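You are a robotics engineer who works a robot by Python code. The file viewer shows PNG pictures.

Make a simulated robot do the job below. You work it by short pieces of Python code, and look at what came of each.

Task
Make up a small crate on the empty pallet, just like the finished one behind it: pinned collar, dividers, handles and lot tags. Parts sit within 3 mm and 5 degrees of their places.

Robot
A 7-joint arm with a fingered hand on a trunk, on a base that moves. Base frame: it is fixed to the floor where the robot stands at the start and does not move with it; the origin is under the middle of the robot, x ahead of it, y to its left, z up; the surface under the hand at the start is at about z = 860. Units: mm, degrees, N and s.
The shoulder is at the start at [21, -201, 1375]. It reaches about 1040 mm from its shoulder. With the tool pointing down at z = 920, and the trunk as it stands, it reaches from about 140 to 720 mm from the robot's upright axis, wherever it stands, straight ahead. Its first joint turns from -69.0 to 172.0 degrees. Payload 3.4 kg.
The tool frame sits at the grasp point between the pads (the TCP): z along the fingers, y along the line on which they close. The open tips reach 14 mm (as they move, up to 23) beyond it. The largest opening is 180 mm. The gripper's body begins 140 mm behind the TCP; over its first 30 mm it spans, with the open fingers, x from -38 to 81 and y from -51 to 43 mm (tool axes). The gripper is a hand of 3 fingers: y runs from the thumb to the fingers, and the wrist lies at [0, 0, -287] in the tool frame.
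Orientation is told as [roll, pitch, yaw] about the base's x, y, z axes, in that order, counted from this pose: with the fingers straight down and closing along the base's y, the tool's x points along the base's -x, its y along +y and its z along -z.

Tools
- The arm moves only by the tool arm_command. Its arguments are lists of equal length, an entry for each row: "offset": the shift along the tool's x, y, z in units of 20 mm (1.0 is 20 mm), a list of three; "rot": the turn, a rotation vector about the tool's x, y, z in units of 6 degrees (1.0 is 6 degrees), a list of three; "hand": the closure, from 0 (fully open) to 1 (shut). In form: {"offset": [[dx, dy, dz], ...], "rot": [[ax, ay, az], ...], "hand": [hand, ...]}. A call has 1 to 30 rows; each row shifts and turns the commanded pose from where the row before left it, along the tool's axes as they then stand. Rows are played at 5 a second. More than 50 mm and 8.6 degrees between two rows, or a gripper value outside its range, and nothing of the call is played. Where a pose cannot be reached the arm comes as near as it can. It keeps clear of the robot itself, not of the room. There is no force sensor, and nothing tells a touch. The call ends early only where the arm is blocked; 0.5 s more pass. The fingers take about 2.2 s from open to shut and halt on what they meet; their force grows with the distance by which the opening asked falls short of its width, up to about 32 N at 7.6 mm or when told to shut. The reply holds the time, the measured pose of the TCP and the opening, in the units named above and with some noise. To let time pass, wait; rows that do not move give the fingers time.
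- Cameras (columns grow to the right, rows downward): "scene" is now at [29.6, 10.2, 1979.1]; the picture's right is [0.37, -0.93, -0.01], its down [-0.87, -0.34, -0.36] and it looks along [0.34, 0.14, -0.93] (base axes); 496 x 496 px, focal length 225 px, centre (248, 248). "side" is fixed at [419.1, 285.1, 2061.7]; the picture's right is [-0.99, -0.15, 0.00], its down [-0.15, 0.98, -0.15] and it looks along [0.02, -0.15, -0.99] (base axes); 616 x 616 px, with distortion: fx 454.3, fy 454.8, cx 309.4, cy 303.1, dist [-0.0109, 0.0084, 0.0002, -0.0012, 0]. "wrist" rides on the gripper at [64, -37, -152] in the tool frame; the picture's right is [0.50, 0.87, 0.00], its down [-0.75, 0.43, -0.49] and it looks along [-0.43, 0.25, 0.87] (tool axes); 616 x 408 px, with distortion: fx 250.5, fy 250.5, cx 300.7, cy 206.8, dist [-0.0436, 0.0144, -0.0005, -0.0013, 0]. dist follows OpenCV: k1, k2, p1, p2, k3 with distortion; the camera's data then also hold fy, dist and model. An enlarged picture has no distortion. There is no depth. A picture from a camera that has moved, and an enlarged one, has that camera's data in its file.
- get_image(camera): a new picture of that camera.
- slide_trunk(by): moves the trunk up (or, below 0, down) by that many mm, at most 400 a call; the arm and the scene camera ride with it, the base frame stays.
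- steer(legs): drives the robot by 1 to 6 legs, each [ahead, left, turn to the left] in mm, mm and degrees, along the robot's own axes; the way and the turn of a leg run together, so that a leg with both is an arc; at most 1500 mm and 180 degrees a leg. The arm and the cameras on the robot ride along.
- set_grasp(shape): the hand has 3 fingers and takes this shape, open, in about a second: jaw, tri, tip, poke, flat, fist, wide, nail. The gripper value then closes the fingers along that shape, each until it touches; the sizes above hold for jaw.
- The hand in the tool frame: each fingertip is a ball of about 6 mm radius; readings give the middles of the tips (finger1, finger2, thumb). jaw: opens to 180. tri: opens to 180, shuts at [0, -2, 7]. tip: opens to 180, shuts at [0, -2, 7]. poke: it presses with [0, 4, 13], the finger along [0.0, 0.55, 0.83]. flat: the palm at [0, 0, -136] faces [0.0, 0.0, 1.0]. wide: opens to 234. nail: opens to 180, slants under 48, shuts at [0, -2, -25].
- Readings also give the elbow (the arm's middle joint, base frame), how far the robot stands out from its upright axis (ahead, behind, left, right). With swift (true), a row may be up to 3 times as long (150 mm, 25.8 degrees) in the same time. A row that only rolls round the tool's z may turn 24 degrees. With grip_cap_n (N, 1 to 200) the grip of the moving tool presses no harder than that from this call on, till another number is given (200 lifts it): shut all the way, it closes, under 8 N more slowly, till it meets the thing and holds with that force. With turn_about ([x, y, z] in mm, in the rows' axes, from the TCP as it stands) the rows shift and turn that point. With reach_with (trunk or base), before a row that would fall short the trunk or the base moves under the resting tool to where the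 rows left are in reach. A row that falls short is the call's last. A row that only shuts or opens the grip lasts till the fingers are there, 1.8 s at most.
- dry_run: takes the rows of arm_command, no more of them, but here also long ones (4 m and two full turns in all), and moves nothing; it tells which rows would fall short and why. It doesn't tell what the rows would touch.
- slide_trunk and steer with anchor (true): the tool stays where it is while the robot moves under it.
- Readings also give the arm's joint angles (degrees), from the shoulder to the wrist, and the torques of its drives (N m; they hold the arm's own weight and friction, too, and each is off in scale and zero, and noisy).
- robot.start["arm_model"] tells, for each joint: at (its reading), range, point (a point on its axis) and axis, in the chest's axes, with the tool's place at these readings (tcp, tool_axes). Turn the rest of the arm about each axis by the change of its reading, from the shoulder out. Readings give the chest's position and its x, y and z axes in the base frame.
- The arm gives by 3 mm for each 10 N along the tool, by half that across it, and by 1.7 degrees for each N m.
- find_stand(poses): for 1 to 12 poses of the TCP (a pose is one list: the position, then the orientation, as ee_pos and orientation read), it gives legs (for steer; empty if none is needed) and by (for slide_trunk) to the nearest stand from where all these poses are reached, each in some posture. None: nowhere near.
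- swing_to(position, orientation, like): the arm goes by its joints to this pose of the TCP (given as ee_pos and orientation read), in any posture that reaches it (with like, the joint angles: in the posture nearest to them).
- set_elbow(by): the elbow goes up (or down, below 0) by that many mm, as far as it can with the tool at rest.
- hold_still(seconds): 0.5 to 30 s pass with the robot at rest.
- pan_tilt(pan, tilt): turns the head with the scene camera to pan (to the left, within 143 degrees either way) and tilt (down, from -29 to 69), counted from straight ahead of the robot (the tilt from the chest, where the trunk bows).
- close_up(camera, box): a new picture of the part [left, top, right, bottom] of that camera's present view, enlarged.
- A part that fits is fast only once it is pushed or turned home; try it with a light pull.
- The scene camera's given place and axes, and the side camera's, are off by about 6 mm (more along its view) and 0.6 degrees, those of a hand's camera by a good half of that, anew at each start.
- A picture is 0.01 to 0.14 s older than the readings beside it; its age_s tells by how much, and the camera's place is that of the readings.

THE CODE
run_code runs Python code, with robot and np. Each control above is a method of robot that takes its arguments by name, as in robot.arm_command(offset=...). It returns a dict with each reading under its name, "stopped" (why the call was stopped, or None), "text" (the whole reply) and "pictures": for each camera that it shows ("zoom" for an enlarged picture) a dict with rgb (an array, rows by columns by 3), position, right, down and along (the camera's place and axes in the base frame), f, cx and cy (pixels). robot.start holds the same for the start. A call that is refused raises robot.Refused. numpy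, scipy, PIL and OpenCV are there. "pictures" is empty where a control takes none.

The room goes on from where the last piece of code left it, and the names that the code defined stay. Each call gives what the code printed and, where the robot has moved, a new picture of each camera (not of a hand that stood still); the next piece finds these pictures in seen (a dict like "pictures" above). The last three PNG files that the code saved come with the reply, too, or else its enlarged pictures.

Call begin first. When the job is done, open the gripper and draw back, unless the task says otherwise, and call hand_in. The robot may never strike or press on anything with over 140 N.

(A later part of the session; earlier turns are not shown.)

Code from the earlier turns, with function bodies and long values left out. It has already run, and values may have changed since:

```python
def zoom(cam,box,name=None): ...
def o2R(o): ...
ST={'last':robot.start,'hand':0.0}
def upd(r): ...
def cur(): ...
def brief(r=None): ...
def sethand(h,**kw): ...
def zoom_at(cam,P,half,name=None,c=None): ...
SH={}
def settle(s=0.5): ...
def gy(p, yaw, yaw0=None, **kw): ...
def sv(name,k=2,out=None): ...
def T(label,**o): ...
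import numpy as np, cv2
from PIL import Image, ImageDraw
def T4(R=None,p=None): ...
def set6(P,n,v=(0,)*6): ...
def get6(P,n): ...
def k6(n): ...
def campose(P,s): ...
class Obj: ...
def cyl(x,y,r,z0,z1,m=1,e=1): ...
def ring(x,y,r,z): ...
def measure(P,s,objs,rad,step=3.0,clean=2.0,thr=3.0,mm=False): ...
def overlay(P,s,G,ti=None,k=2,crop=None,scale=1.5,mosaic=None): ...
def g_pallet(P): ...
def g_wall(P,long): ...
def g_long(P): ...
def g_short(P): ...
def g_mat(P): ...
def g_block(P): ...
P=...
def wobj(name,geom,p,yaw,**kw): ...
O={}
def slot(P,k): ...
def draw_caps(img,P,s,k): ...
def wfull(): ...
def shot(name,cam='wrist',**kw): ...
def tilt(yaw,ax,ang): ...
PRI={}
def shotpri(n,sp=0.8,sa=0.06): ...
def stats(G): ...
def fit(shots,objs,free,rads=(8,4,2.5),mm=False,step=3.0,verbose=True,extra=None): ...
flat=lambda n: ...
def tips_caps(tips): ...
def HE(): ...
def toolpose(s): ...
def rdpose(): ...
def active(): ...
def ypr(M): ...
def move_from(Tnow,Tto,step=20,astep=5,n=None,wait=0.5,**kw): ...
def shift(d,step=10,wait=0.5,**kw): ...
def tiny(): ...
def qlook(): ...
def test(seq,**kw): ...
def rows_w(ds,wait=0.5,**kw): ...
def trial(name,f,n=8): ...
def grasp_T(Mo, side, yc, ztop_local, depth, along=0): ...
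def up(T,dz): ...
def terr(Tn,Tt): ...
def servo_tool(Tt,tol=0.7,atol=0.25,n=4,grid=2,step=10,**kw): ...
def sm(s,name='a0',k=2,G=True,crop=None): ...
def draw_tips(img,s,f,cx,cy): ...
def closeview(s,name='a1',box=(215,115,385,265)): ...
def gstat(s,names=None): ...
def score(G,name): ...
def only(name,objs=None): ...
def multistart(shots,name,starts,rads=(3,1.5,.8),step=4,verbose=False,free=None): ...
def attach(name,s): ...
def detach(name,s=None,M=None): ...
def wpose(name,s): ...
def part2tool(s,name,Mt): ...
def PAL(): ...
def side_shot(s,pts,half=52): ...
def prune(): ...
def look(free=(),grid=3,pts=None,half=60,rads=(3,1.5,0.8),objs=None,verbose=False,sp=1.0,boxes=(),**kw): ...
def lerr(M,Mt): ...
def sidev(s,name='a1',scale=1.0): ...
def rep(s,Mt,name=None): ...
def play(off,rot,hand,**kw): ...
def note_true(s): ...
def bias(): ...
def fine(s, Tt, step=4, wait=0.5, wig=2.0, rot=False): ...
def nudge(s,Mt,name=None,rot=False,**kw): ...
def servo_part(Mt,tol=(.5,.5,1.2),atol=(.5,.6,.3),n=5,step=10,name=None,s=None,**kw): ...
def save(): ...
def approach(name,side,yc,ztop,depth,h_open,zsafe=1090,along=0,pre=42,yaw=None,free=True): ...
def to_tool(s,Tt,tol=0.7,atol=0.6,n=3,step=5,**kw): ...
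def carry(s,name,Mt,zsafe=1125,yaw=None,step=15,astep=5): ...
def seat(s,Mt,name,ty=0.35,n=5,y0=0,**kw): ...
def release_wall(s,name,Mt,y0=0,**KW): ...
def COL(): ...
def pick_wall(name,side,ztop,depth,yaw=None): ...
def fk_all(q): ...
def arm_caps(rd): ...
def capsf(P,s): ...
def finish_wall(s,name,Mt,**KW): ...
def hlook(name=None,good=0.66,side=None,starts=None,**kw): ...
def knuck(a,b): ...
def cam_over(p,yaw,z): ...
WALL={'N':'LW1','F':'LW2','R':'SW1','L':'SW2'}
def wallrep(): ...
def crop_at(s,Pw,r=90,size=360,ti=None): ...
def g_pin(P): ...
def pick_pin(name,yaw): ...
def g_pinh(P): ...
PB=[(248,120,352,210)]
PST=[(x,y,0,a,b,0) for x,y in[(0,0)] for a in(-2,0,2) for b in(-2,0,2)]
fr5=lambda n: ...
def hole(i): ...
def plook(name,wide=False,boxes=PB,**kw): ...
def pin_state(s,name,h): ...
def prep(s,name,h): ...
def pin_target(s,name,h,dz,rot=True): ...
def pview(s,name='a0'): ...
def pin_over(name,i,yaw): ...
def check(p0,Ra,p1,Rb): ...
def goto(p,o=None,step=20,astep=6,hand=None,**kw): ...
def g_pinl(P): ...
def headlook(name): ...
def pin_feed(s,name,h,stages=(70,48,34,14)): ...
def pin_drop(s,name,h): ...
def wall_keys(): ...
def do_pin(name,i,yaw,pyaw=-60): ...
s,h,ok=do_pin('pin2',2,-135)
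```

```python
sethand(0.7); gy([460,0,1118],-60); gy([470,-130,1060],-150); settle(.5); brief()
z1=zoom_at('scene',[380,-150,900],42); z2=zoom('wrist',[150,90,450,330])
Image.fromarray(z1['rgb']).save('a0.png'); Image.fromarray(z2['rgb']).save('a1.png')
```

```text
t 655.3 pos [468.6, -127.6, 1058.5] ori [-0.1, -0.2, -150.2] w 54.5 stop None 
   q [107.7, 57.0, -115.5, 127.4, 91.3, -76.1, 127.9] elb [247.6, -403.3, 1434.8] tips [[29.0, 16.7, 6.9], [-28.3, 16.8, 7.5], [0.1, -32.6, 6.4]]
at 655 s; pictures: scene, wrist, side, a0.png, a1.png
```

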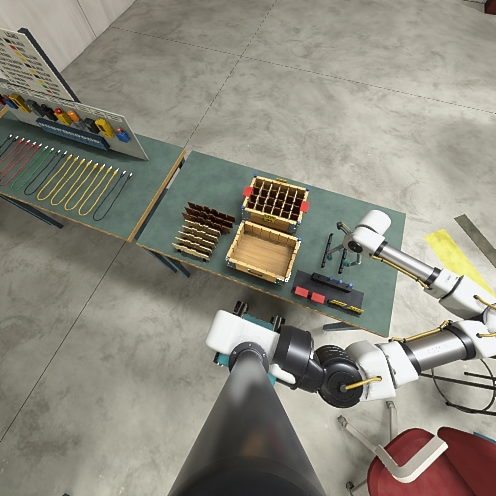

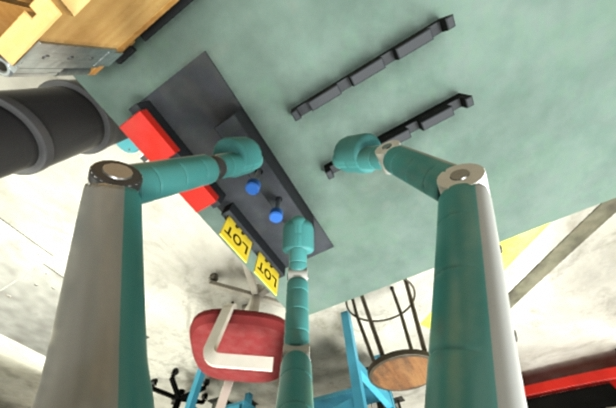

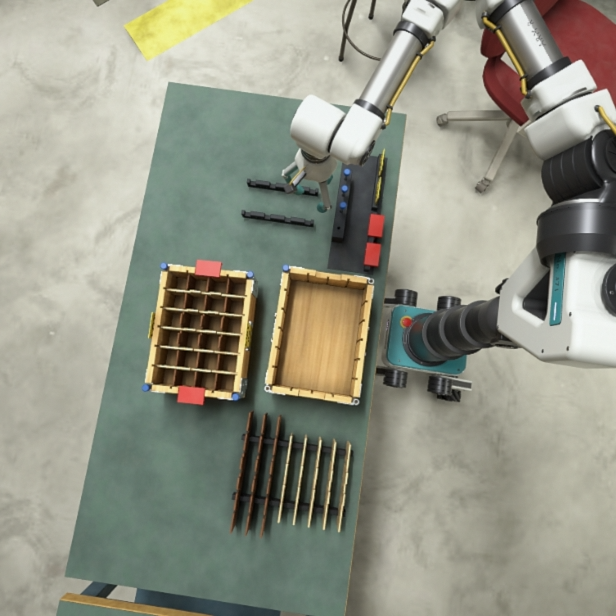

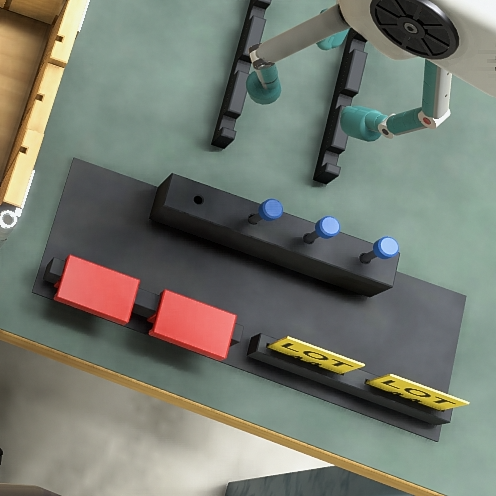

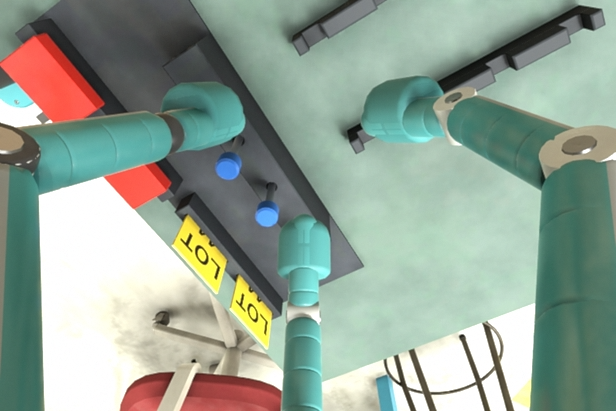

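```python
detach('pin2',M=T4(None,[401.11,-143.63,946])); O['pin2'].geom=g_pin
def pick_pin(name,yaw,cap=7):
    c=O[name].pose(P)[:3,3]
    p=cur()[0]
    if p[2]<1045: shift([0,0,1050-p[2]],step=12,wait=0)
    ST['hand']=0.82
    gy([c[0],c[1],max(1050,p[2])],yaw,step=20,astep=6); goto(c+[0,0,44],[0,0,yaw],step=15); settle(.5)
    kw=dict(grid=2,boxes=[(220,60,380,220)])
    for k in 'xy': PRI[name+'.'+k]=(0,2)
    O[name].geom=g_pinh; s=look(free=[name+'.x',name+'.y'],**kw); c=O[name].pose(P)[:3,3]; print('pin at',c)
    Tg=T4(o2R([0,0,yaw]),c+[0,0,12.5])
    s=to_tool(s,up(Tg,26),tol=1.5,**kw); s=to_tool(s,Tg,tol=0.7,n=4,**kw)
    sethand(1.0,grip_cap_n=cap); settle(1); brief()
    tips=np.array(ST['last']['fingertips']); r=np.linalg.norm(tips[:,:2]-tips[:,:2].mean(0),axis=1)
    if r.min()<9 or r.max()>16 or np.ptp(tips[:,2])>4 or np.abs(tips[:,:2].mean(0)).max()>4: raise RuntimeError('bad grip')
    s=look(**kw); attach(name,s)
    return s
s=pick_pin('pin2',-60)
shift([0,0,15],step=5); s=headlook('pin2'); print(get6(P,'pin2'),s['sc']); settle(2); s=headlook('pin2'); print(get6(P,'pin2'),s['sc']); brief(); pview(s)
```

```text
pin at [ 398.98 -144.88  946.  ]
  tool err [-0.22  0.45 -1.62 -0.2   0.11 -0.1 ]
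  tool err [ 0.33  0.91  0.09 -0.21  0.11 -0.1 ]
  tool err [ 1.87 -0.53 -0.77 -0.22  0.12 -0.11]
  tool err [ 0.69 -0.16  0.03 -0.17  0.19 -0.12]
t 669.0 pos [397.4, -144.9, 958.5] ori [0.2, 0.1, -59.9] w 11.0 stop None 
   q [98.5, 64.1, -123.6, 136.6, 72.7, -69.7, 44.3] elb [211.3, -430.5, 1379.4] tips [[11.1, 7.3, 7.6], [-10.7, 6.8, 7.0], [-0.3, -8.5, 6.8]]
[ 0.99  0.78  0.58  0.33 -0.23  0.  ] 0.2463051177042301
[ 1.48  1.13  0.12  0.69 -0.16  0.  ] 0.3697095185909715
t 672.6 pos [397.4, -144.4, 973.3] ori [0.2, 0.1, -59.9] w 10.9 stop None 
   q [100.0, 64.9, -122.4, 137.5, 74.9, -71.2, 43.6] elb [210.0, -434.5, 1383.0] tips [[11.1, 7.3, 7.6], [-10.7, 6.8, 7.0], [-0.3, -8.5, 6.8]]
at 673 s; pictures: scene, wrist, side, a0.png
```

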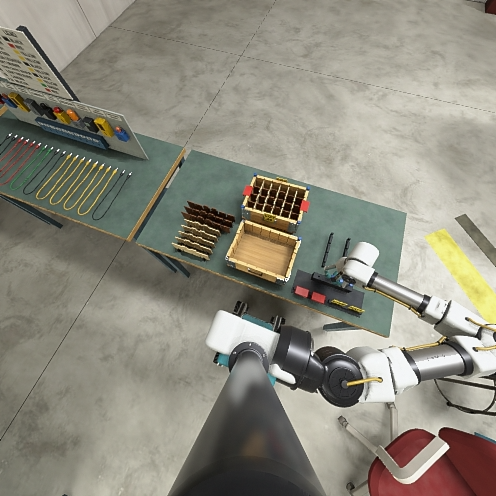

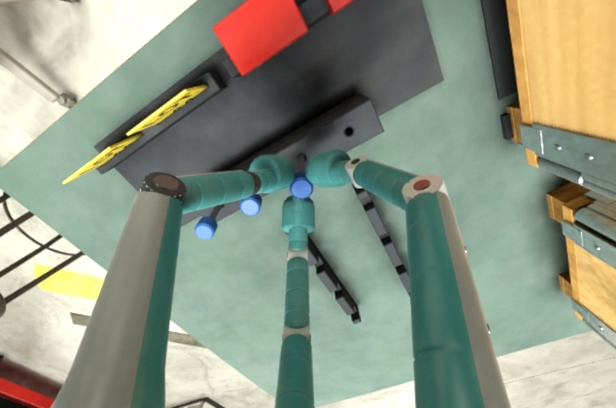

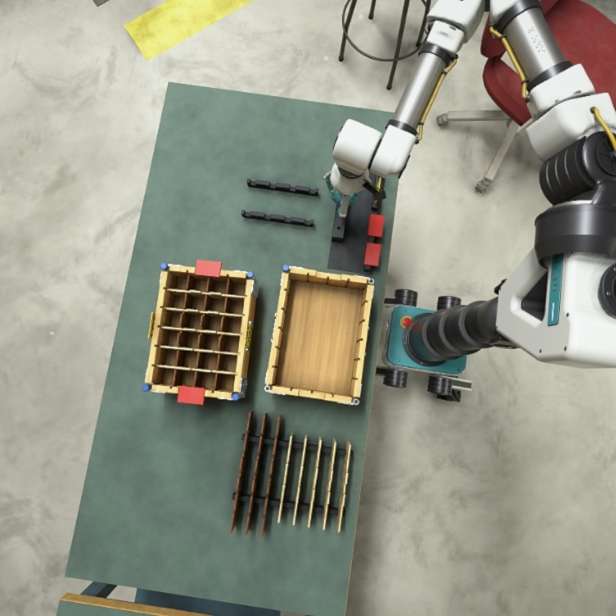

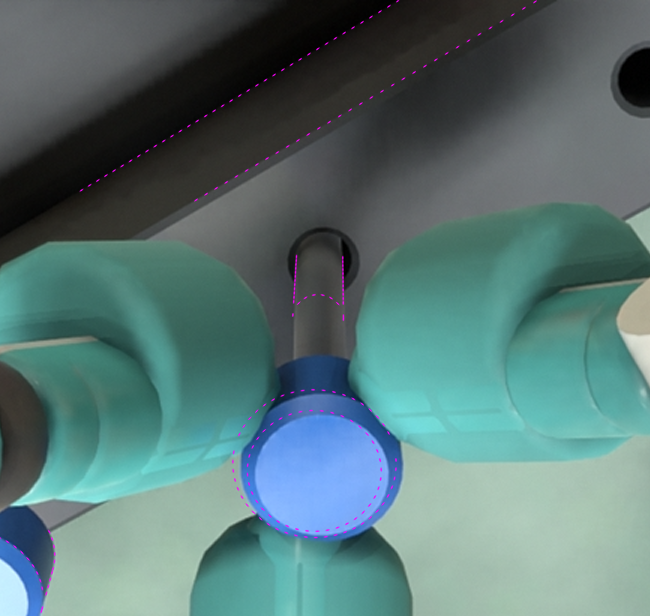

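```python
def plook(name,wide=False,boxes=PB,**kw):
    o=O[name]; ob=[q if q.name!=name else Obj(name,o.geom,o.pose,o.held,False) for q in active()]
    s=look(objs=ob,grid=2,boxes=boxes,**kw); b=get6(P,name)
    for k in 'xyzab': PRI[name+'.'+k]=(P[name+'.'+k],(1.5 if wide else 0.7) if k=='z' else 4)
    sc=multistart([s['name']],name,[(0,)*6],rads=(2,1,.5),step=1.5,free=fr5(name))
    if sc<0.7 or wide:
        set6(P,name,b); multistart([s['name']],name,[(x,y,0,0,0,0) for x in(-1.3,0,1.3) for y in(-1.3,0,1.3)],rads=(1.5,.7,.4),step=1.5,free=fr5(name))
        sc=multistart([s['name']],name,PST,rads=(2,1,.5),step=1.5,free=fr5(name))
    s['G']=measure(P,s,active(),.6,step=1.5,mm=True); s['sc']=sc
    return s
def put_pin(name,i,yaw,pyaw=-60):
    shift([0,0,1015-cur()[0][2]],step=6,wait=0); shift([0,0,1116-cur()[0][2]],step=12,wait=0)
    gy([450,0,1118],(pyaw+yaw)/2)
    h=hole(i); gy([h[0],h[1],1118],yaw,step=15,astep=6); settle(.5)
    s=plook(name,wide=True); prep(s,name,h)
    if s['sc']<.6: pview(s); return s,h,False
    fit([s['name']],[o for o in active() if o.name!=name],k6('S'+s['name'])+wall_keys(),rads=(1.2,.7),mm=True,verbose=False)
    print('hole moved',hole(i)-h); h=hole(i)
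    move_from(toolpose(s),pin_target(s,name,h,12),step=6); s=plook(name); prep(s,name,h)
    good=False
    for k in range(8):
        t,a,_=pin_state(s,name,h)
        if np.abs(t[:2]).max()<0.65 and t[2]<5.5 and np.abs(a).max()<0.8 and s['sc']>.6: good=True; break
        ro=np.abs(a).max()>0.55
        fine(s,pin_target(s,name,h,3.5,rot=ro),rot=ro); s=plook(name); prep(s,name,h)
    pview(s,'a0')
    if not good: return s,h,False
    s,ok=pin_feed(s,name,h)
    if ok: s=pin_drop(s,name,h)
    pview(s,'a1'); return s,h,ok
s,h,ok=put_pin('pin2',2,-135); print(ok); brief()
```

```text
tip [ 4.94 -4.97 30.03] lean [0.3  1.33] head [  5.37  -3.08 111.31] sc 0.85 inhand [ 2.65  1.22 -0.71 -0.64 -1.51] tq [22.93, 4.38, 8.2]
hole moved [-0.    0.06  0.  ]
  tip [-0.68  0.92 11.98] lean [-0.26 -1.04] head [-1.04 -0.55 93.27] sc 0.82 inhand [ 2.42  1.32 -0.55 -0.24 -0.69] tq [23.0, 4.7, 8.56]
  tip [1.05 3.18 6.19] lean [-0.35 -1.25] head [ 0.55  1.4  87.46] sc 0.71 inhand [ 2.1   1.5  -0.31  0.36  0.36] tq [22.92, 4.71, 8.25]
  tip [-0.51 -1.79  4.15] lean [0.6  1.14] head [ 0.34 -0.17 85.43] sc 0.82 inhand [ 2.49  1.36 -0.29 -0.25 -0.65] tq [23.2, 3.79, 8.28]
  tip [ 1.98 -1.07  2.56] lean [-1.29  0.08] head [ 0.14 -0.95 83.84] sc 0.84 inhand [ 2.6   1.25 -0.29  0.96 -0.78] tq [22.93, 4.52, 8.4]
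  tip [0.63 0.19 3.05] lean [-0.09 -0.11] head [ 0.5   0.03 84.35] sc 0.80 inhand [ 2.35  1.34 -0.25  0.96 -0.7 ] tq [23.27, 3.71, 8.36]
  tip [  0.52   1.36 -11.61] lean [-0.28 -0.57] head [ 0.12  0.55 69.68] sc 0.82 inhand [ 2.16  1.47  0.02  1.25 -0.32] tq [22.98, 3.6, 8.31]
  tip [  0.6   -0.06 -32.46] lean [-0.21 -0.44] head [ 0.3  -0.68 48.84] sc 0.88 inhand [ 2.31  1.52  0.02  1.15 -0.43] tq [23.26, 3.24, 8.24]
  tip [  0.12   0.69 -48.14] lean [-0.18 -0.33] head [-0.14  0.22 33.16] sc 0.88 inhand [ 2.36  1.49 -0.04  1.09 -0.53] tq [23.44, 3.33, 8.33]
  tip [ -0.2    0.84 -67.19] lean [-0.22 -0.17] head [-0.52  0.6  14.11] sc 0.89 inhand [ 2.31  1.52  0.12  1.09 -0.69] tq [23.06, 3.32, 8.16]
seat offset [ 0.47 -0.4  -0.19] 0.9665181593162907
True
t 704.5 pos [507.5, 338.5, 1042.7] ori [-0.9, -0.3, -135.0] w 35.4 stop None 
   q [100.7, -10.6, -108.1, 80.0, 105.1, -72.2, 131.2] elb [390.7, 3.0, 1429.2] tips [[21.0, 12.3, 6.8], [-21.5, 11.6, 7.8], [-0.5, -24.3, 6.5]]
at 705 s; pictures: scene, wrist, side, a0.png, a1.png
```

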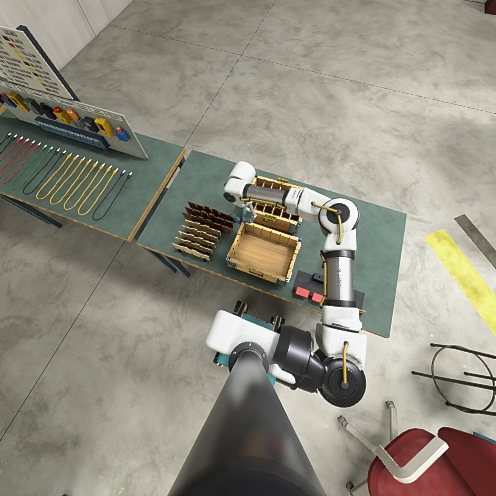

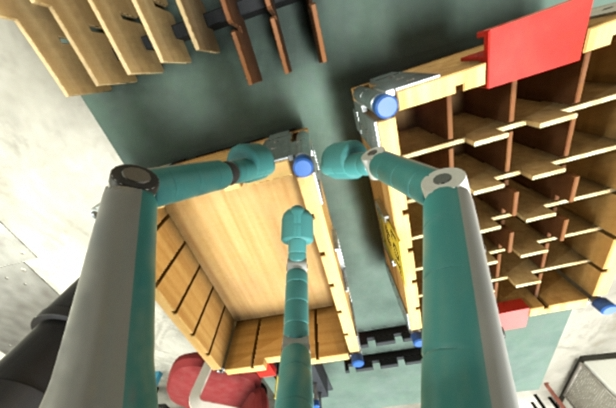

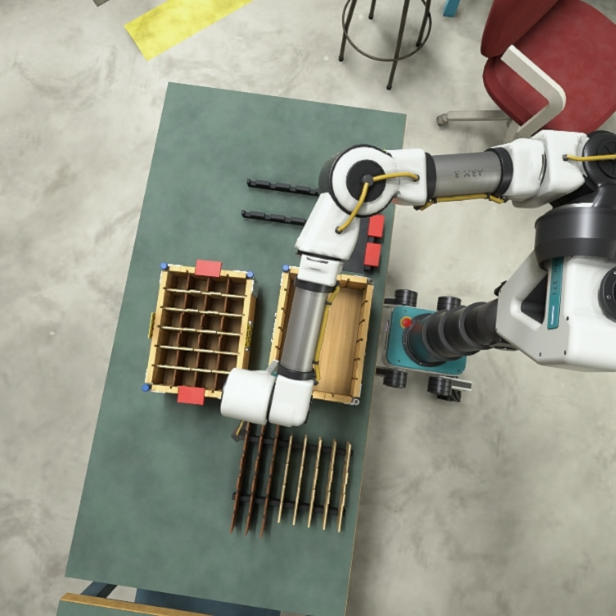

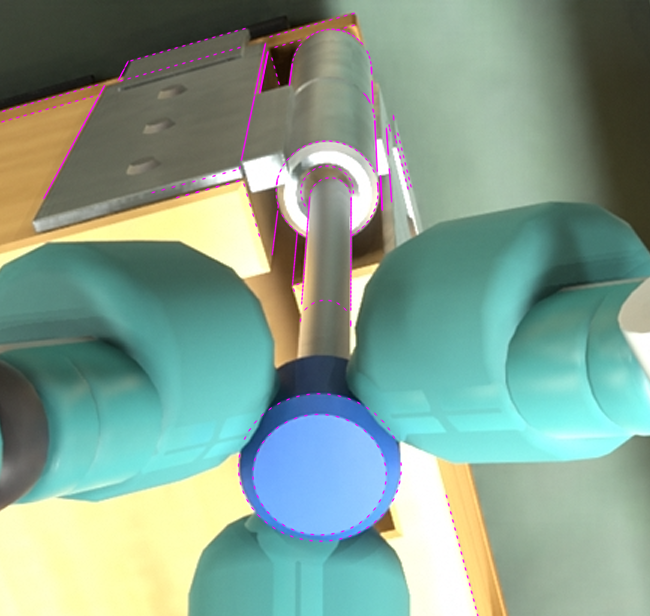

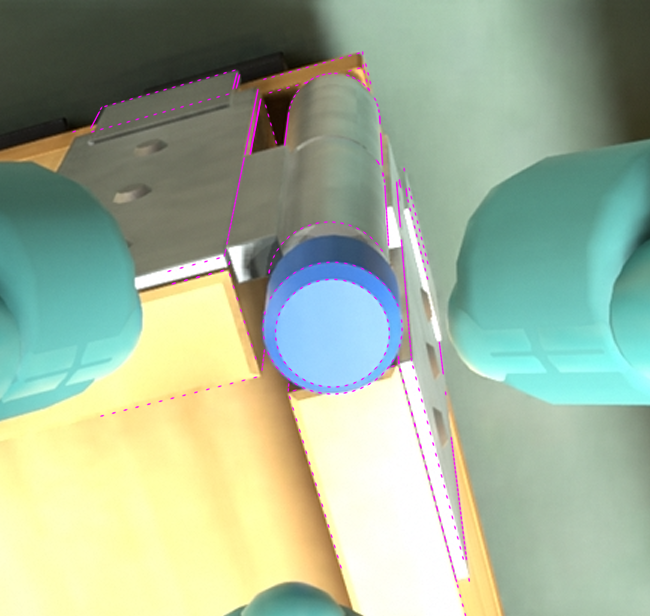

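```python
def calm(maxt=40):
    t=0; settle(3)
    while t<maxt:
        v=[settle(.5)['chest position'] for i in range(3)]; t+=4.5
        if np.ptp(v,axis=0).max()<0.15: break
        settle(3)
    print('calm after',t,ST['last']['robot x, y, heading'],ST['last']['chest position']); ST['CMD']=None; ST['hist']=[]
shift([0,0,100],step=12,wait=0); gy([500,50,1180],-60)
upd(robot.steer(legs=[[-90,0,0]])); calm(); brief()
s=pick_pin('pin1',-60); tiny()
```

```text
calm after 4.5 [-88.9, 105.4, 0.0] [-82.8, 99.8, 1373.0]
t 716.8 pos [411.6, 51.4, 1180.5] ori [-0.1, 0.4, -60.0] w 35.4 stop None 
   q [109.2, 33.3, -96.9, 115.6, 106.0, -86.5, 50.6] elb [257.8, -280.7, 1482.4] tips [[21.0, 12.3, 6.8], [-21.5, 11.6, 7.8], [-0.5, -24.3, 6.5]]
pin at [ 401.44 -189.66  946.  ]
  tool err [-0.59  0.77 -0.13  0.01  0.08 -0.16]
  tool err [-0.86 -0.9  -1.11 -0.01 -0.   -0.07]
  tool err [-0.51  0.06 -0.18  0.03 -0.01 -0.09]
t 731.2 pos [402.1, -188.1, 959.6] ori [0.0, 0.1, -59.9] w 12.7 stop None 
   q [93.0, 61.6, -113.2, 119.6, 80.4, -71.6, 29.1] elb [142.3, -420.4, 1365.8] tips [[10.5, 7.0, 6.5], [-11.4, 5.6, 7.3], [-0.1, -9.4, 7.1]]
at 731 s; pictures: scene, wrist, side, z.png
```

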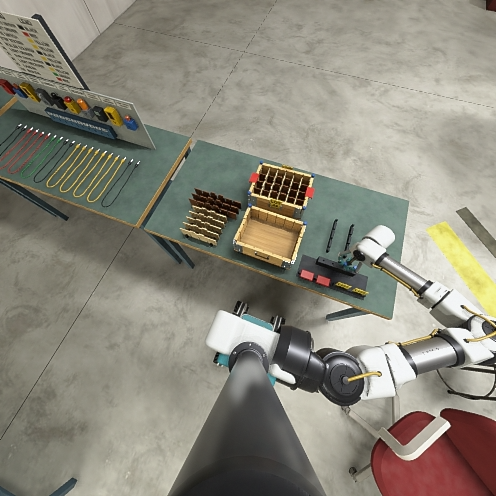

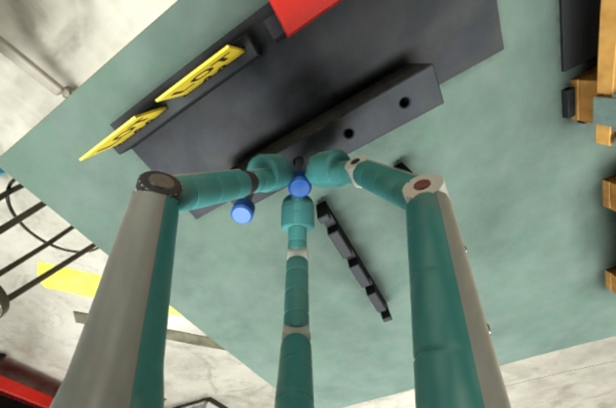

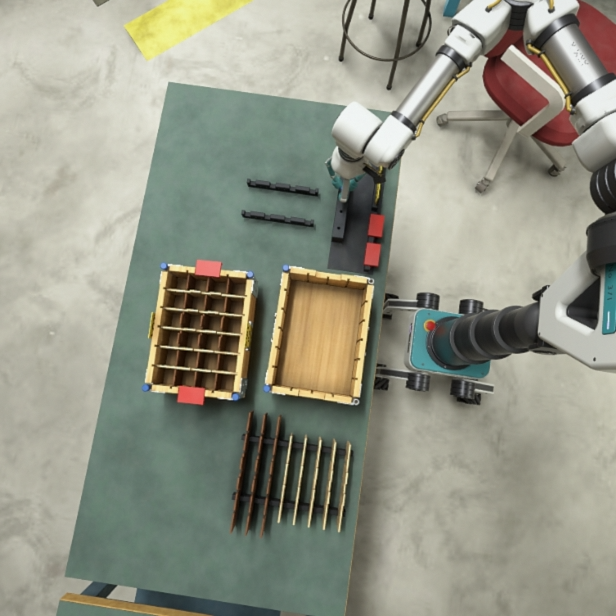

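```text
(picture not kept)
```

```python
s,h,ok=put_pin('pin1',3,-75); print(ok); brief()
```

```text
tip [ 1.89  2.01 30.25] lean [0.57 0.04] head [  2.69   2.06 111.55] sc 0.82 inhand [ 1.96  0.17 -0.52 -0.17  0.73] tq [20.28, 3.56, 9.33]
hole moved [-0.13  0.21  0.  ]
  tip [-1.2  -0.53 11.16] lean [ 0.19 -0.18] head [-0.93 -0.79 92.46] sc 0.85 inhand [ 1.93  0.18 -0.48 -0.14  0.83] tq [20.55, 2.93, 9.33]
  tip [-0.31  0.3   3.94] lean [ 0.06 -0.11] head [-0.22  0.14 85.24] sc 0.82 inhand [ 1.77  0.21 -0.48 -0.15  0.7 ] tq [20.39, 3.62, 9.35]
  tip [-0.68 -0.23 -9.98] lean [ 0.29 -0.85] head [-0.27 -1.43 71.31] sc 0.80 inhand [ 1.73  0.36 -0.14  0.49  1.1 ] tq [20.64, 3.13, 9.45]
  tip [  0.09   0.94 -34.06] lean [ 0.18 -0.66] head [ 0.34  0.   47.24] sc 0.87 inhand [ 1.56  0.38 -0.09  0.36  0.95] tq [20.45, 2.78, 9.38]
  tip [ -0.01   0.99 -47.46] lean [ 0.09 -0.56] head [ 0.12  0.2  33.83] sc 0.86 inhand [ 1.55  0.26 -0.04  0.27  0.85] tq [20.6, 2.36, 9.35]
  tip [  0.49   0.13 -66.66] lean [ 0.23 -0.53] head [ 0.81 -0.63 14.64] sc 0.87 inhand [ 1.51  0.21 -0.08  0.19  0.92] tq [20.95, 2.49, 9.14]
seat offset [ 0.24 -0.79 -0.61] 0.9638300734172027
True
t 760.8 pos [303.4, 337.3, 1042.7] ori [0.6, -0.1, -75.0] w 35.2 stop None 
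   q [98.0, -6.7, -102.6, 103.1, 94.1, -75.4, 93.3] elb [311.6, -19.3, 1418.3] tips [[20.8, 12.1, 6.2], [-21.4, 12.3, 7.9], [-0.2, -24.7, 6.9]]
at 761 s; pictures: scene, wrist, side, a0.png, a1.png
```

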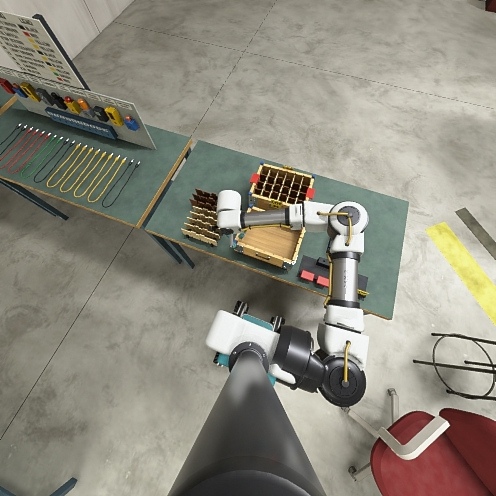

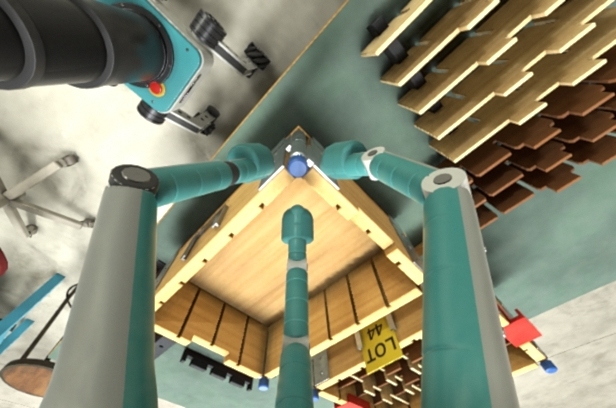

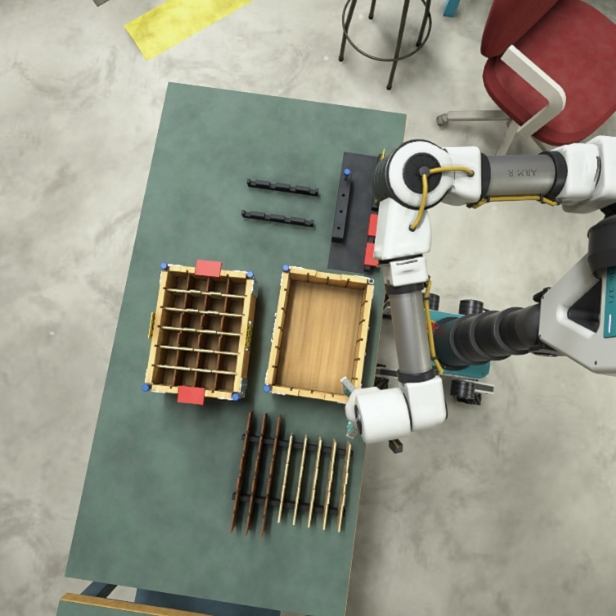

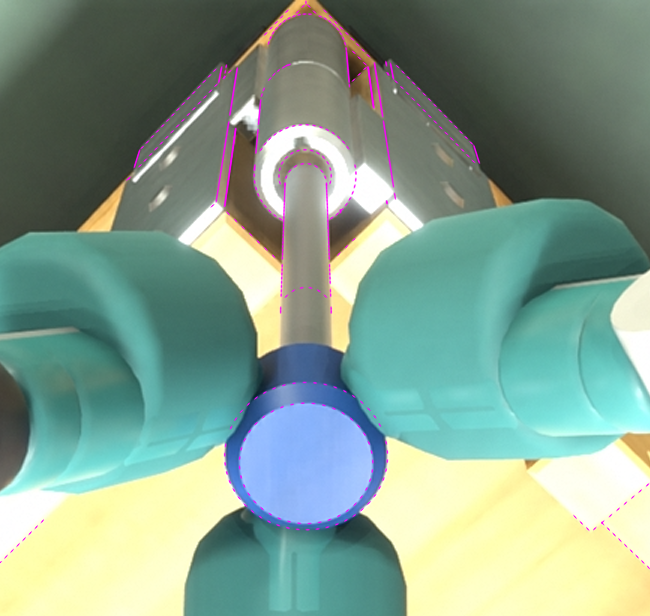

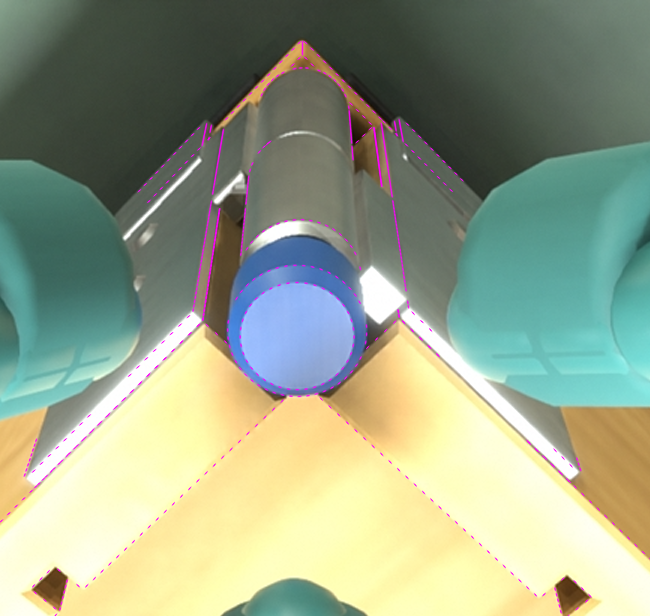

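```python
shift([0,0,30],step=12,wait=0); gy([440,0,1075],-60)
s=pick_pin('pin0',-60)
s,h,ok=put_pin('pin0',0,15); print(ok); brief()
```

```text
pin at [ 401.88 -235.63  946.  ]
  tool err [-0.72 -1.31  0.14 -0.19 -0.03  0.03]
  tool err [ 2.42 -0.55  1.46 -0.19 -0.03  0.04]
  tool err [ 1.51 -0.28  0.92 -0.21 -0.04  0.04]
  tool err [ 0.3   0.87  0.14 -0.2  -0.05  0.03]
  tool err [-1.83 -0.09  0.03 -0.2  -0.05  0.03]
t 781.2 pos [403.7, -235.4, 957.8] ori [0.1, 0.1, -60.0] w 13.8 stop None 
   q [91.2, 65.7, -112.0, 116.6, 80.5, -71.1, 22.3] elb [117.2, -435.2, 1369.6] tips [[11.6, 7.6, 7.5], [-9.5, 6.1, 7.8], [0.6, -11.1, 5.8]]
  tip [-2.19 -0.06 31.9 ] lean [-0.11  0.39] head [ -2.35   0.49 113.2 ] sc 0.87 inhand [ 1.3  -0.05 -0.05  0.16  0.23] tq [18.13, 0.49, 8.17]
hole moved [-0.31 -0.16  0.  ]
  tip [-0.04 -1.09 12.58] lean [-0.7   0.15] head [-1.03 -0.88 93.87] sc 0.84 inhand [ 1.44  0.32 -0.09 -0.7   0.31] tq [18.4, -0.22, 8.14]
  tip [ 0.87 -0.8   4.13] lean [0.37 0.19] head [ 1.39 -0.52 85.43] sc 0.83 inhand [ 1.59  0.14 -0.07 -0.15  0.37] tq [19.05, 0.65, 8.2]
  tip [ 2.08 -0.54  2.77] lean [0.37 0.17] head [ 2.6  -0.3  84.07] sc 0.77 inhand [ 1.61  0.13 -0.1  -0.14  0.35] tq [18.73, -0.05, 8.16]
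  tip [ 0.62 -0.54  3.71] lean [0.32 0.25] head [ 1.08 -0.19 85.01] sc 0.86 inhand [ 1.76  0.24 -0.13 -0.19  0.41] tq [18.91, 0.22, 8.1]
  tip [  0.42  -0.24 -11.59] lean [-0.04  1.24] head [ 0.37  1.52 69.69] sc 0.86 inhand [ 2.08  0.22  0.18 -0.82  1.29] tq [18.96, 0.76, 8.21]
  tip [ -1.35  -0.22 -32.03] lean [-0.4  1.2] head [-1.92  1.48 49.25] sc 0.90 inhand [ 1.95  0.3   0.41 -1.14  1.14] tq [18.64, 0.83, 8.05]
  tip [  0.41  -1.45 -47.97] lean [-0.41  1.02] head [-0.16 -0.01 33.31] sc 0.92 inhand [ 1.93  0.21  0.43 -1.12  0.96] tq [19.13, 0.59, 8.1]
  tip [  0.69  -2.07 -66.55] lean [-0.27  0.77] head [ 0.31 -0.98 14.74] sc 0.88 inhand [ 1.34  0.17  0.12 -0.87  0.67] tq [18.77, 1.04, 7.88]
seat offset [-0.27 -0.33 -0.52] 0.9761434594302383
True
t 809.7 pos [306.8, 47.5, 1044.0] ori [0.6, 0.7, 15.0] w 35.5 stop None 
   q [91.4, 38.2, -100.7, 135.4, 84.3, -82.2, -7.7] elb [255.6, -311.0, 1384.9] tips [[21.2, 12.2, 7.2], [-20.4, 12.7, 8.1], [0.1, -24.1, 6.8]]
at 810 s; pictures: scene, wrist, side, a0.png, a1.png
```

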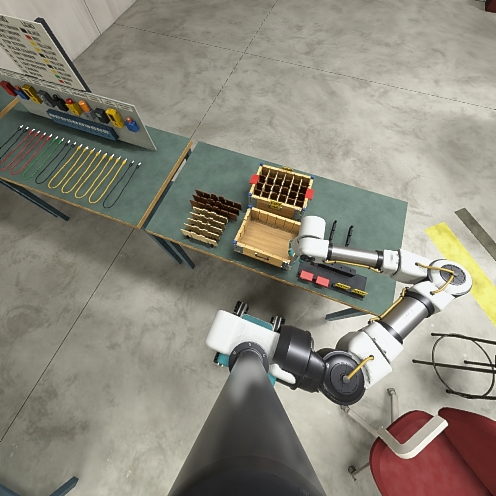

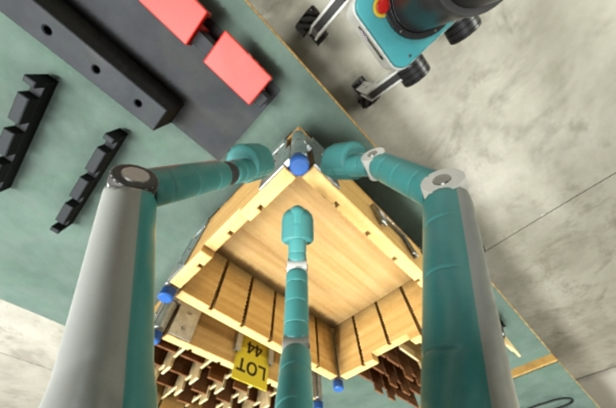

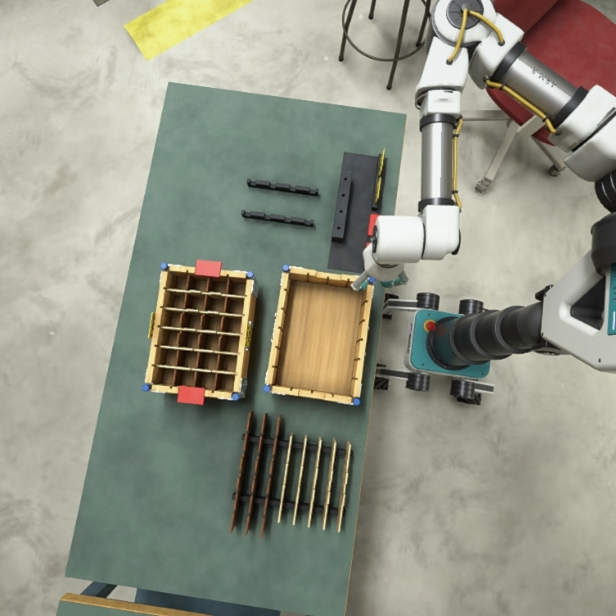

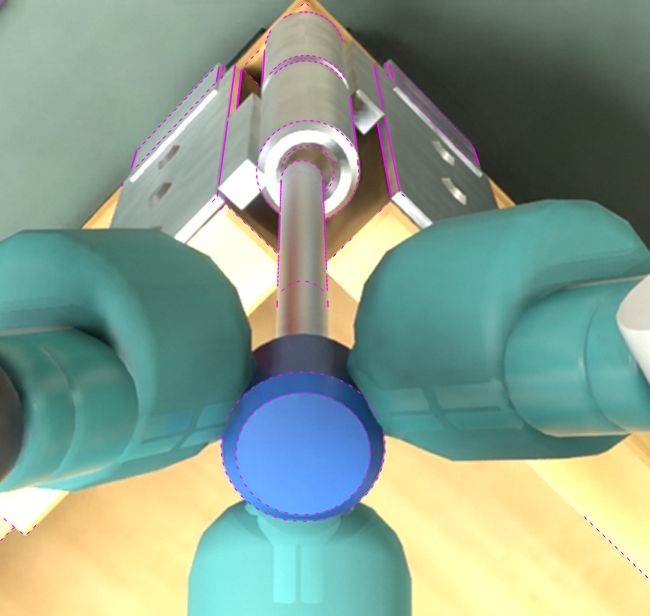

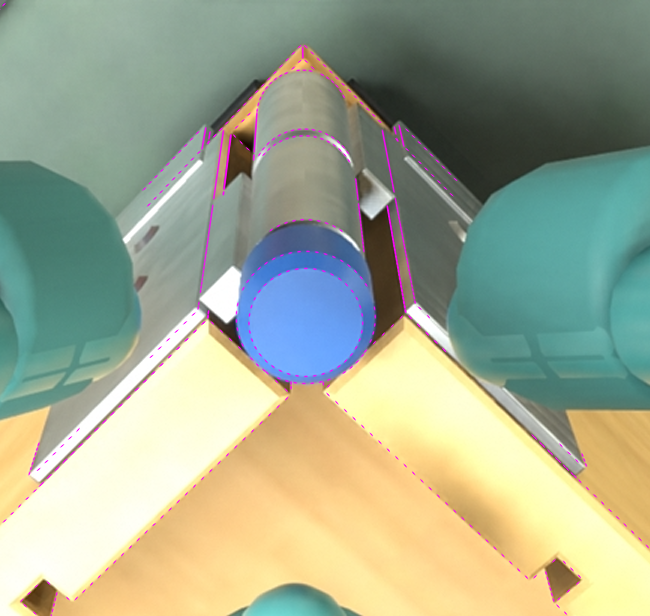

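```python
shift([0,0,100],step=12,wait=0); sethand(0,grip_cap_n=200); gy([400,20,1220],0)
upd(robot.steer(legs=[[40,325,0]])); calm(60); brief()
vs=[]
for i,(p,y) in enumerate([([400,470,1090],60),([430,590,1090],-120),([330,530,1080],-30),([500,530,1080],150)]):
    gy(p,y); settle(.8); n='v%d'%i; shot(n,grid=3); shotpri(n); vs.append(n)
    fit([n],active(),k6('S'+n),rads=(3,1.5),mm=True,verbose=True); print(get6(P,'S'+n))
for n in ['v0','v2','v3']: sv(n)
```

```text
calm after 13.5 [-43.9, 424.1, -0.4] [-38.9, 418.7, 1381.6]
t 832.3 pos [440.3, 337.2, 1220.7] ori [0.2, 0.0, -0.3] w 180.0 stop None 
   q [105.3, 37.9, -86.9, 117.8, 106.5, -95.3, -8.9] elb [283.4, 10.9, 1467.9] tips [[83.2, 48.5, 7.2], [-83.5, 47.9, 6.9], [0.3, -96.4, 6.4]]
{'v0': (569, 0.56)}
[-0.57  0.12  0.7   0.03 -0.03  0.05]
{'v1': (2358, 0.33)}
[-0.36  0.68 -1.32  0.1   0.01  0.  ]
{'v2': (1404, 0.32)}
[ 0.08 -0.88  0.97 -0.08  0.03  0.  ]
{'v3': (1064, 0.48)}
[-0.29 -0.22  0.21  0.11 -0.04 -0.07]
at 856 s; pictures: scene, wrist, side, v0.png, v2.png, v3.png
```

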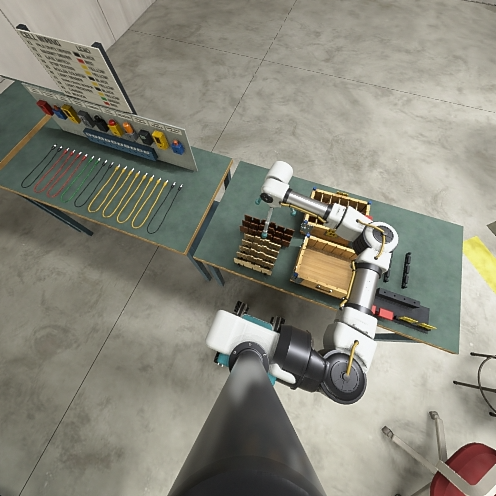

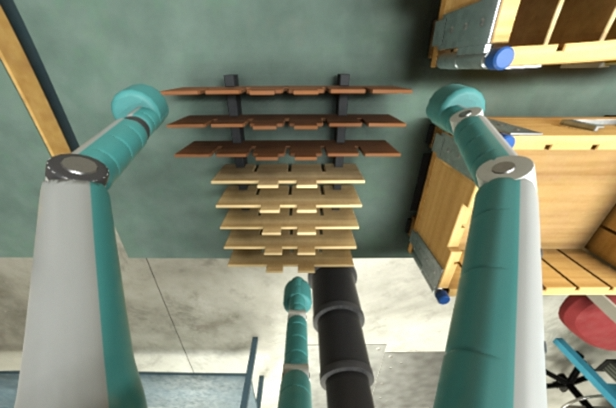

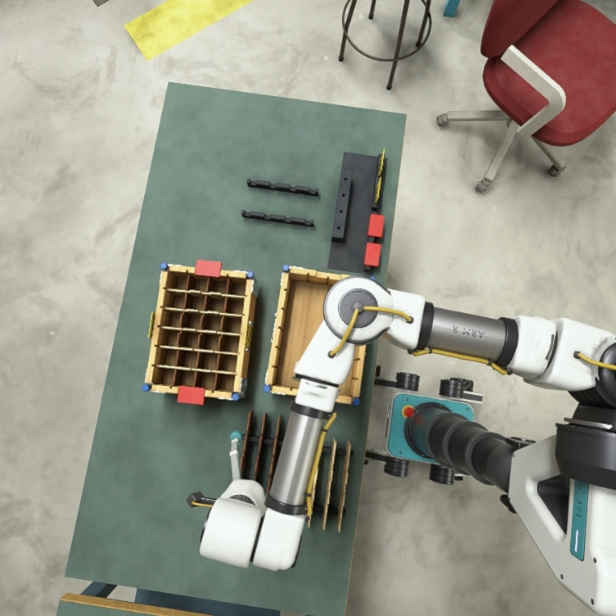

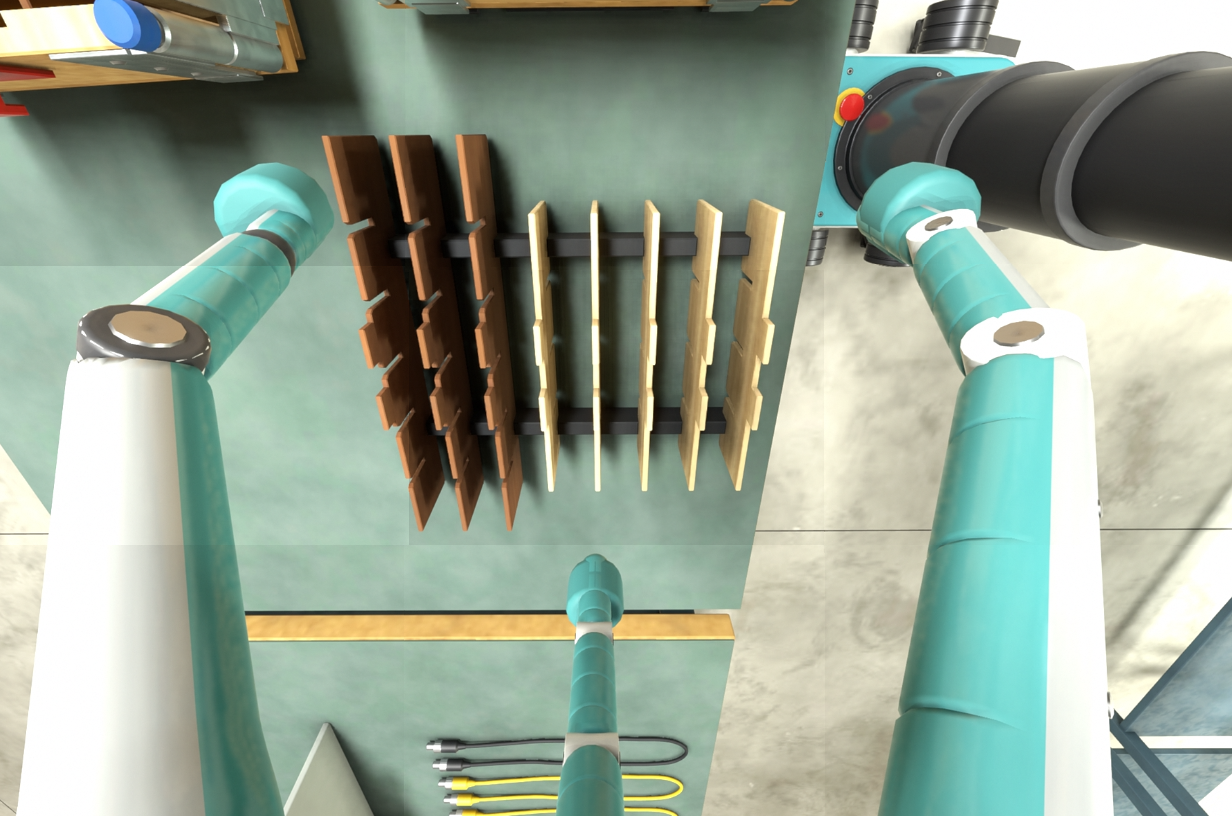

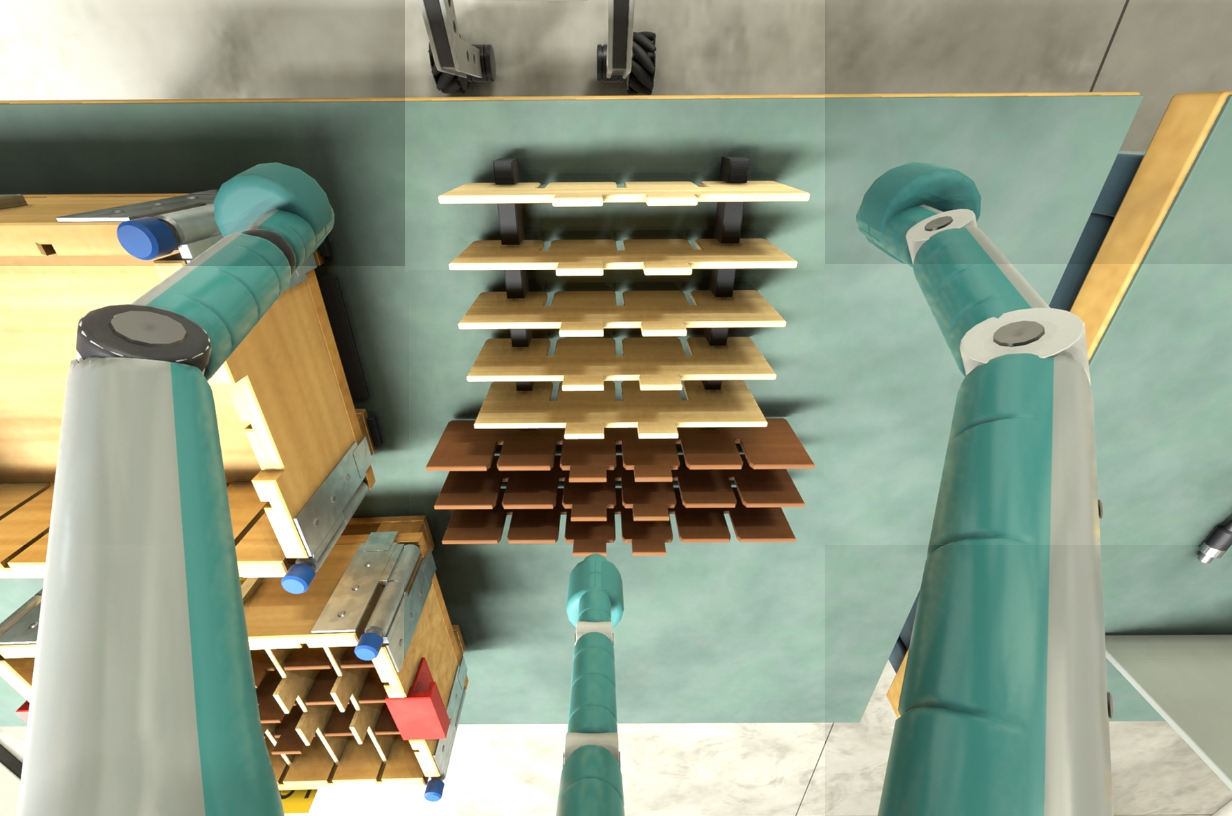

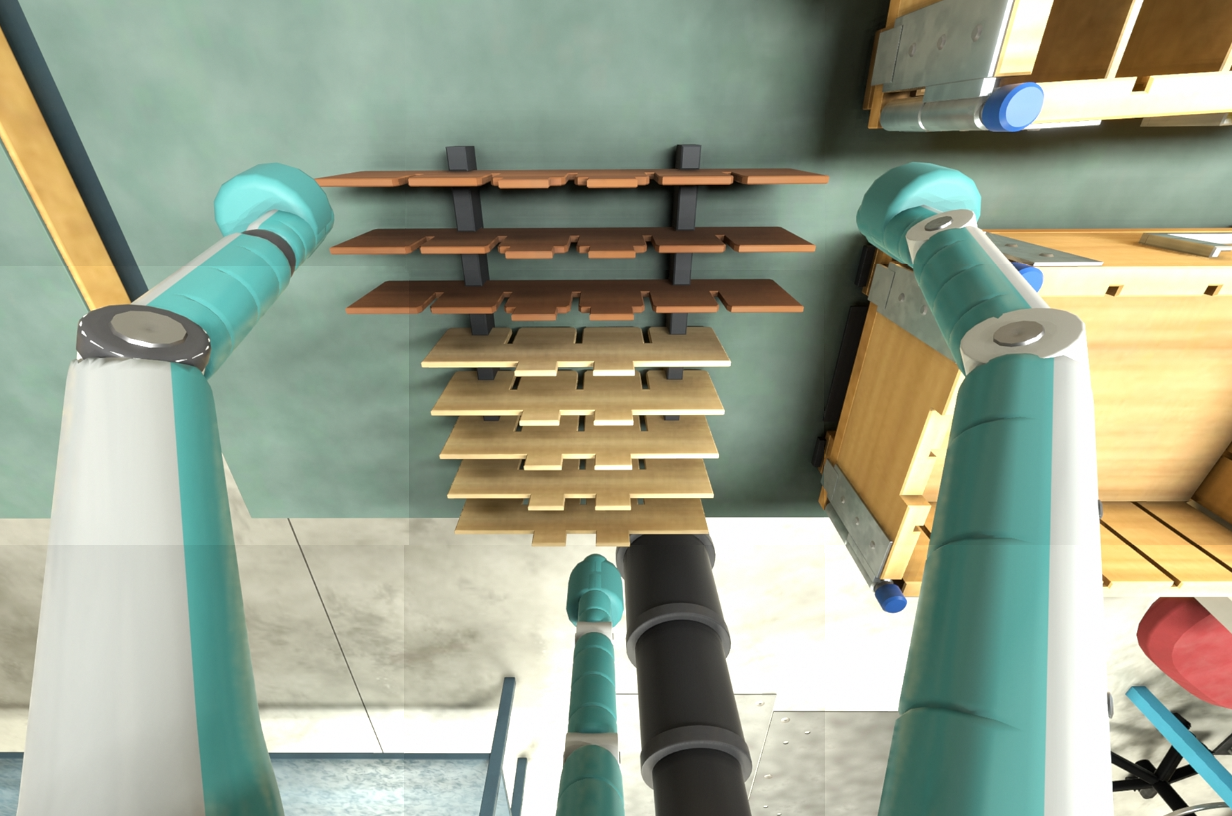

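```python
def mc(name,k=2):
    s=SH[name]; f=s['full']; M=campose(P,s)
    return {'position':M[:3,3],'right':M[:3,0],'down':M[:3,1],'along':M[:3,2],'f':f['f']*k,'cx':f['cx']*k,'cy':f['cy']*k}
T('Lt0 -y',v2=(440,201),v0=(782,211),v3=(707,532)); T('Lt0 +y',v2=(809,198),v0=(739,490),v3=(455,532))
T('Lt0 bot -y',v2=(463,182),v0=(751,201))
T('Lt4 -y',v2=(475,426),v0=(531,213),v3=(730,362)); T('Lt4 +y',v2=(766,424),v0=(551,491),v3=(422,364))
T('Lt4 bot -y',v3=(716,327),v0=(543,201),v2=(490,382))
T('Lt4 tab a',v2=(565,437),v3=(636,374)); T('Lt4 tab b',v2=(604,437),v3=(595,374)); T('Lt4 tab c',v2=(638,436),v3=(558,374)); T('Lt4 tab d',v2=(678,436),v3=(515,374))
T('D0 -y',v2=(427,467),v3=(803,309),v0=(459,136)); T('D0 +y',v2=(814,465),v3=(347,311),v0=(510,530))
T('D0 bot -y',v2=(450,421),v3=(773,280),v0=(485,135))
T('D2 -y',v2=(443,541),v3=(828,180),v0=(325,137)); T('D2 +y',v2=(794,539),v3=(317,182),v0=(421,530))
T('D2 tab a',v2=(573,554),v3=(650,185)); T('D2 tab b',v2=(606,554),v3=(588,185)); T('D2 tab c',v2=(633,554),v3=(563,186)); T('D2 tab d',v2=(666,554),v3=(499,186))
z=zoom_at('scene',[480,530,920],42)
a=zoom('wrist',[230,125,350,205]); Image.fromarray(cv2.resize(a['rgb'],None,fx=1.5,fy=1.5,interpolation=cv2.INTER_CUBIC)).save('a0.png')
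Image.fromarray(cv2.resize(SH['v2']['pics'][4]['rgb'],None,fx=2,fy=2,interpolation=cv2.INTER_CUBIC)[350:,:]).save('a1.png')
```

```text
Lt0 -y [296.66 443.15 932.31] [0.36, 0.82, 0.9]
Lt0 +y [294.84 642.71 932.4 ] [0.33, 0.49, 0.23]
Lt0 bot -y [295.48 442.41 867.25] [2.5, 2.5]
Lt4 -y [440.77 443.78 930.92] [0.14, 0.2, 0.17]
Lt4 +y [438.84 644.1  931.73] [0.42, 0.15, 0.3]
Lt4 bot -y [440.7  442.18 865.69] [1.93, 2.17, 0.97]
Lt4 tab a [439.41 506.32 947.17] [0.45, 0.45]
Lt4 tab b [439.3  531.95 947.26] [0.53, 0.53]
Lt4 tab c [438.9  554.73 946.63] [0.18, 0.18]
Lt4 tab d [438.83 581.37 946.73] [0.06, 0.06]
D0 -y [476.39 404.36 930.97] [0.56, 0.66, 0.58]
D0 +y [474.05 684.79 930.89] [0.3, 0.35, 0.26]
D0 bot -y [476.82 403.79 864.8 ] [0.22, 1.04, 0.84]
D2 -y [548.48 404.95 931.57] [0.47, 0.36, 0.53]
D2 +y [546.47 684.21 930.92] [0.2, 0.42, 0.48]
D2 tab a [546.85 505.79 946.65] [3.36, 3.36]
D2 tab b [546.75 534.57 946.44] [0.07, 0.07]
D2 tab c [546.19 551.43 946.74] [3.77, 3.77]
D2 tab d [546.2  580.72 947.  ] [0.21, 0.21]
at 856 s; pictures: a0.png, a1.png
```

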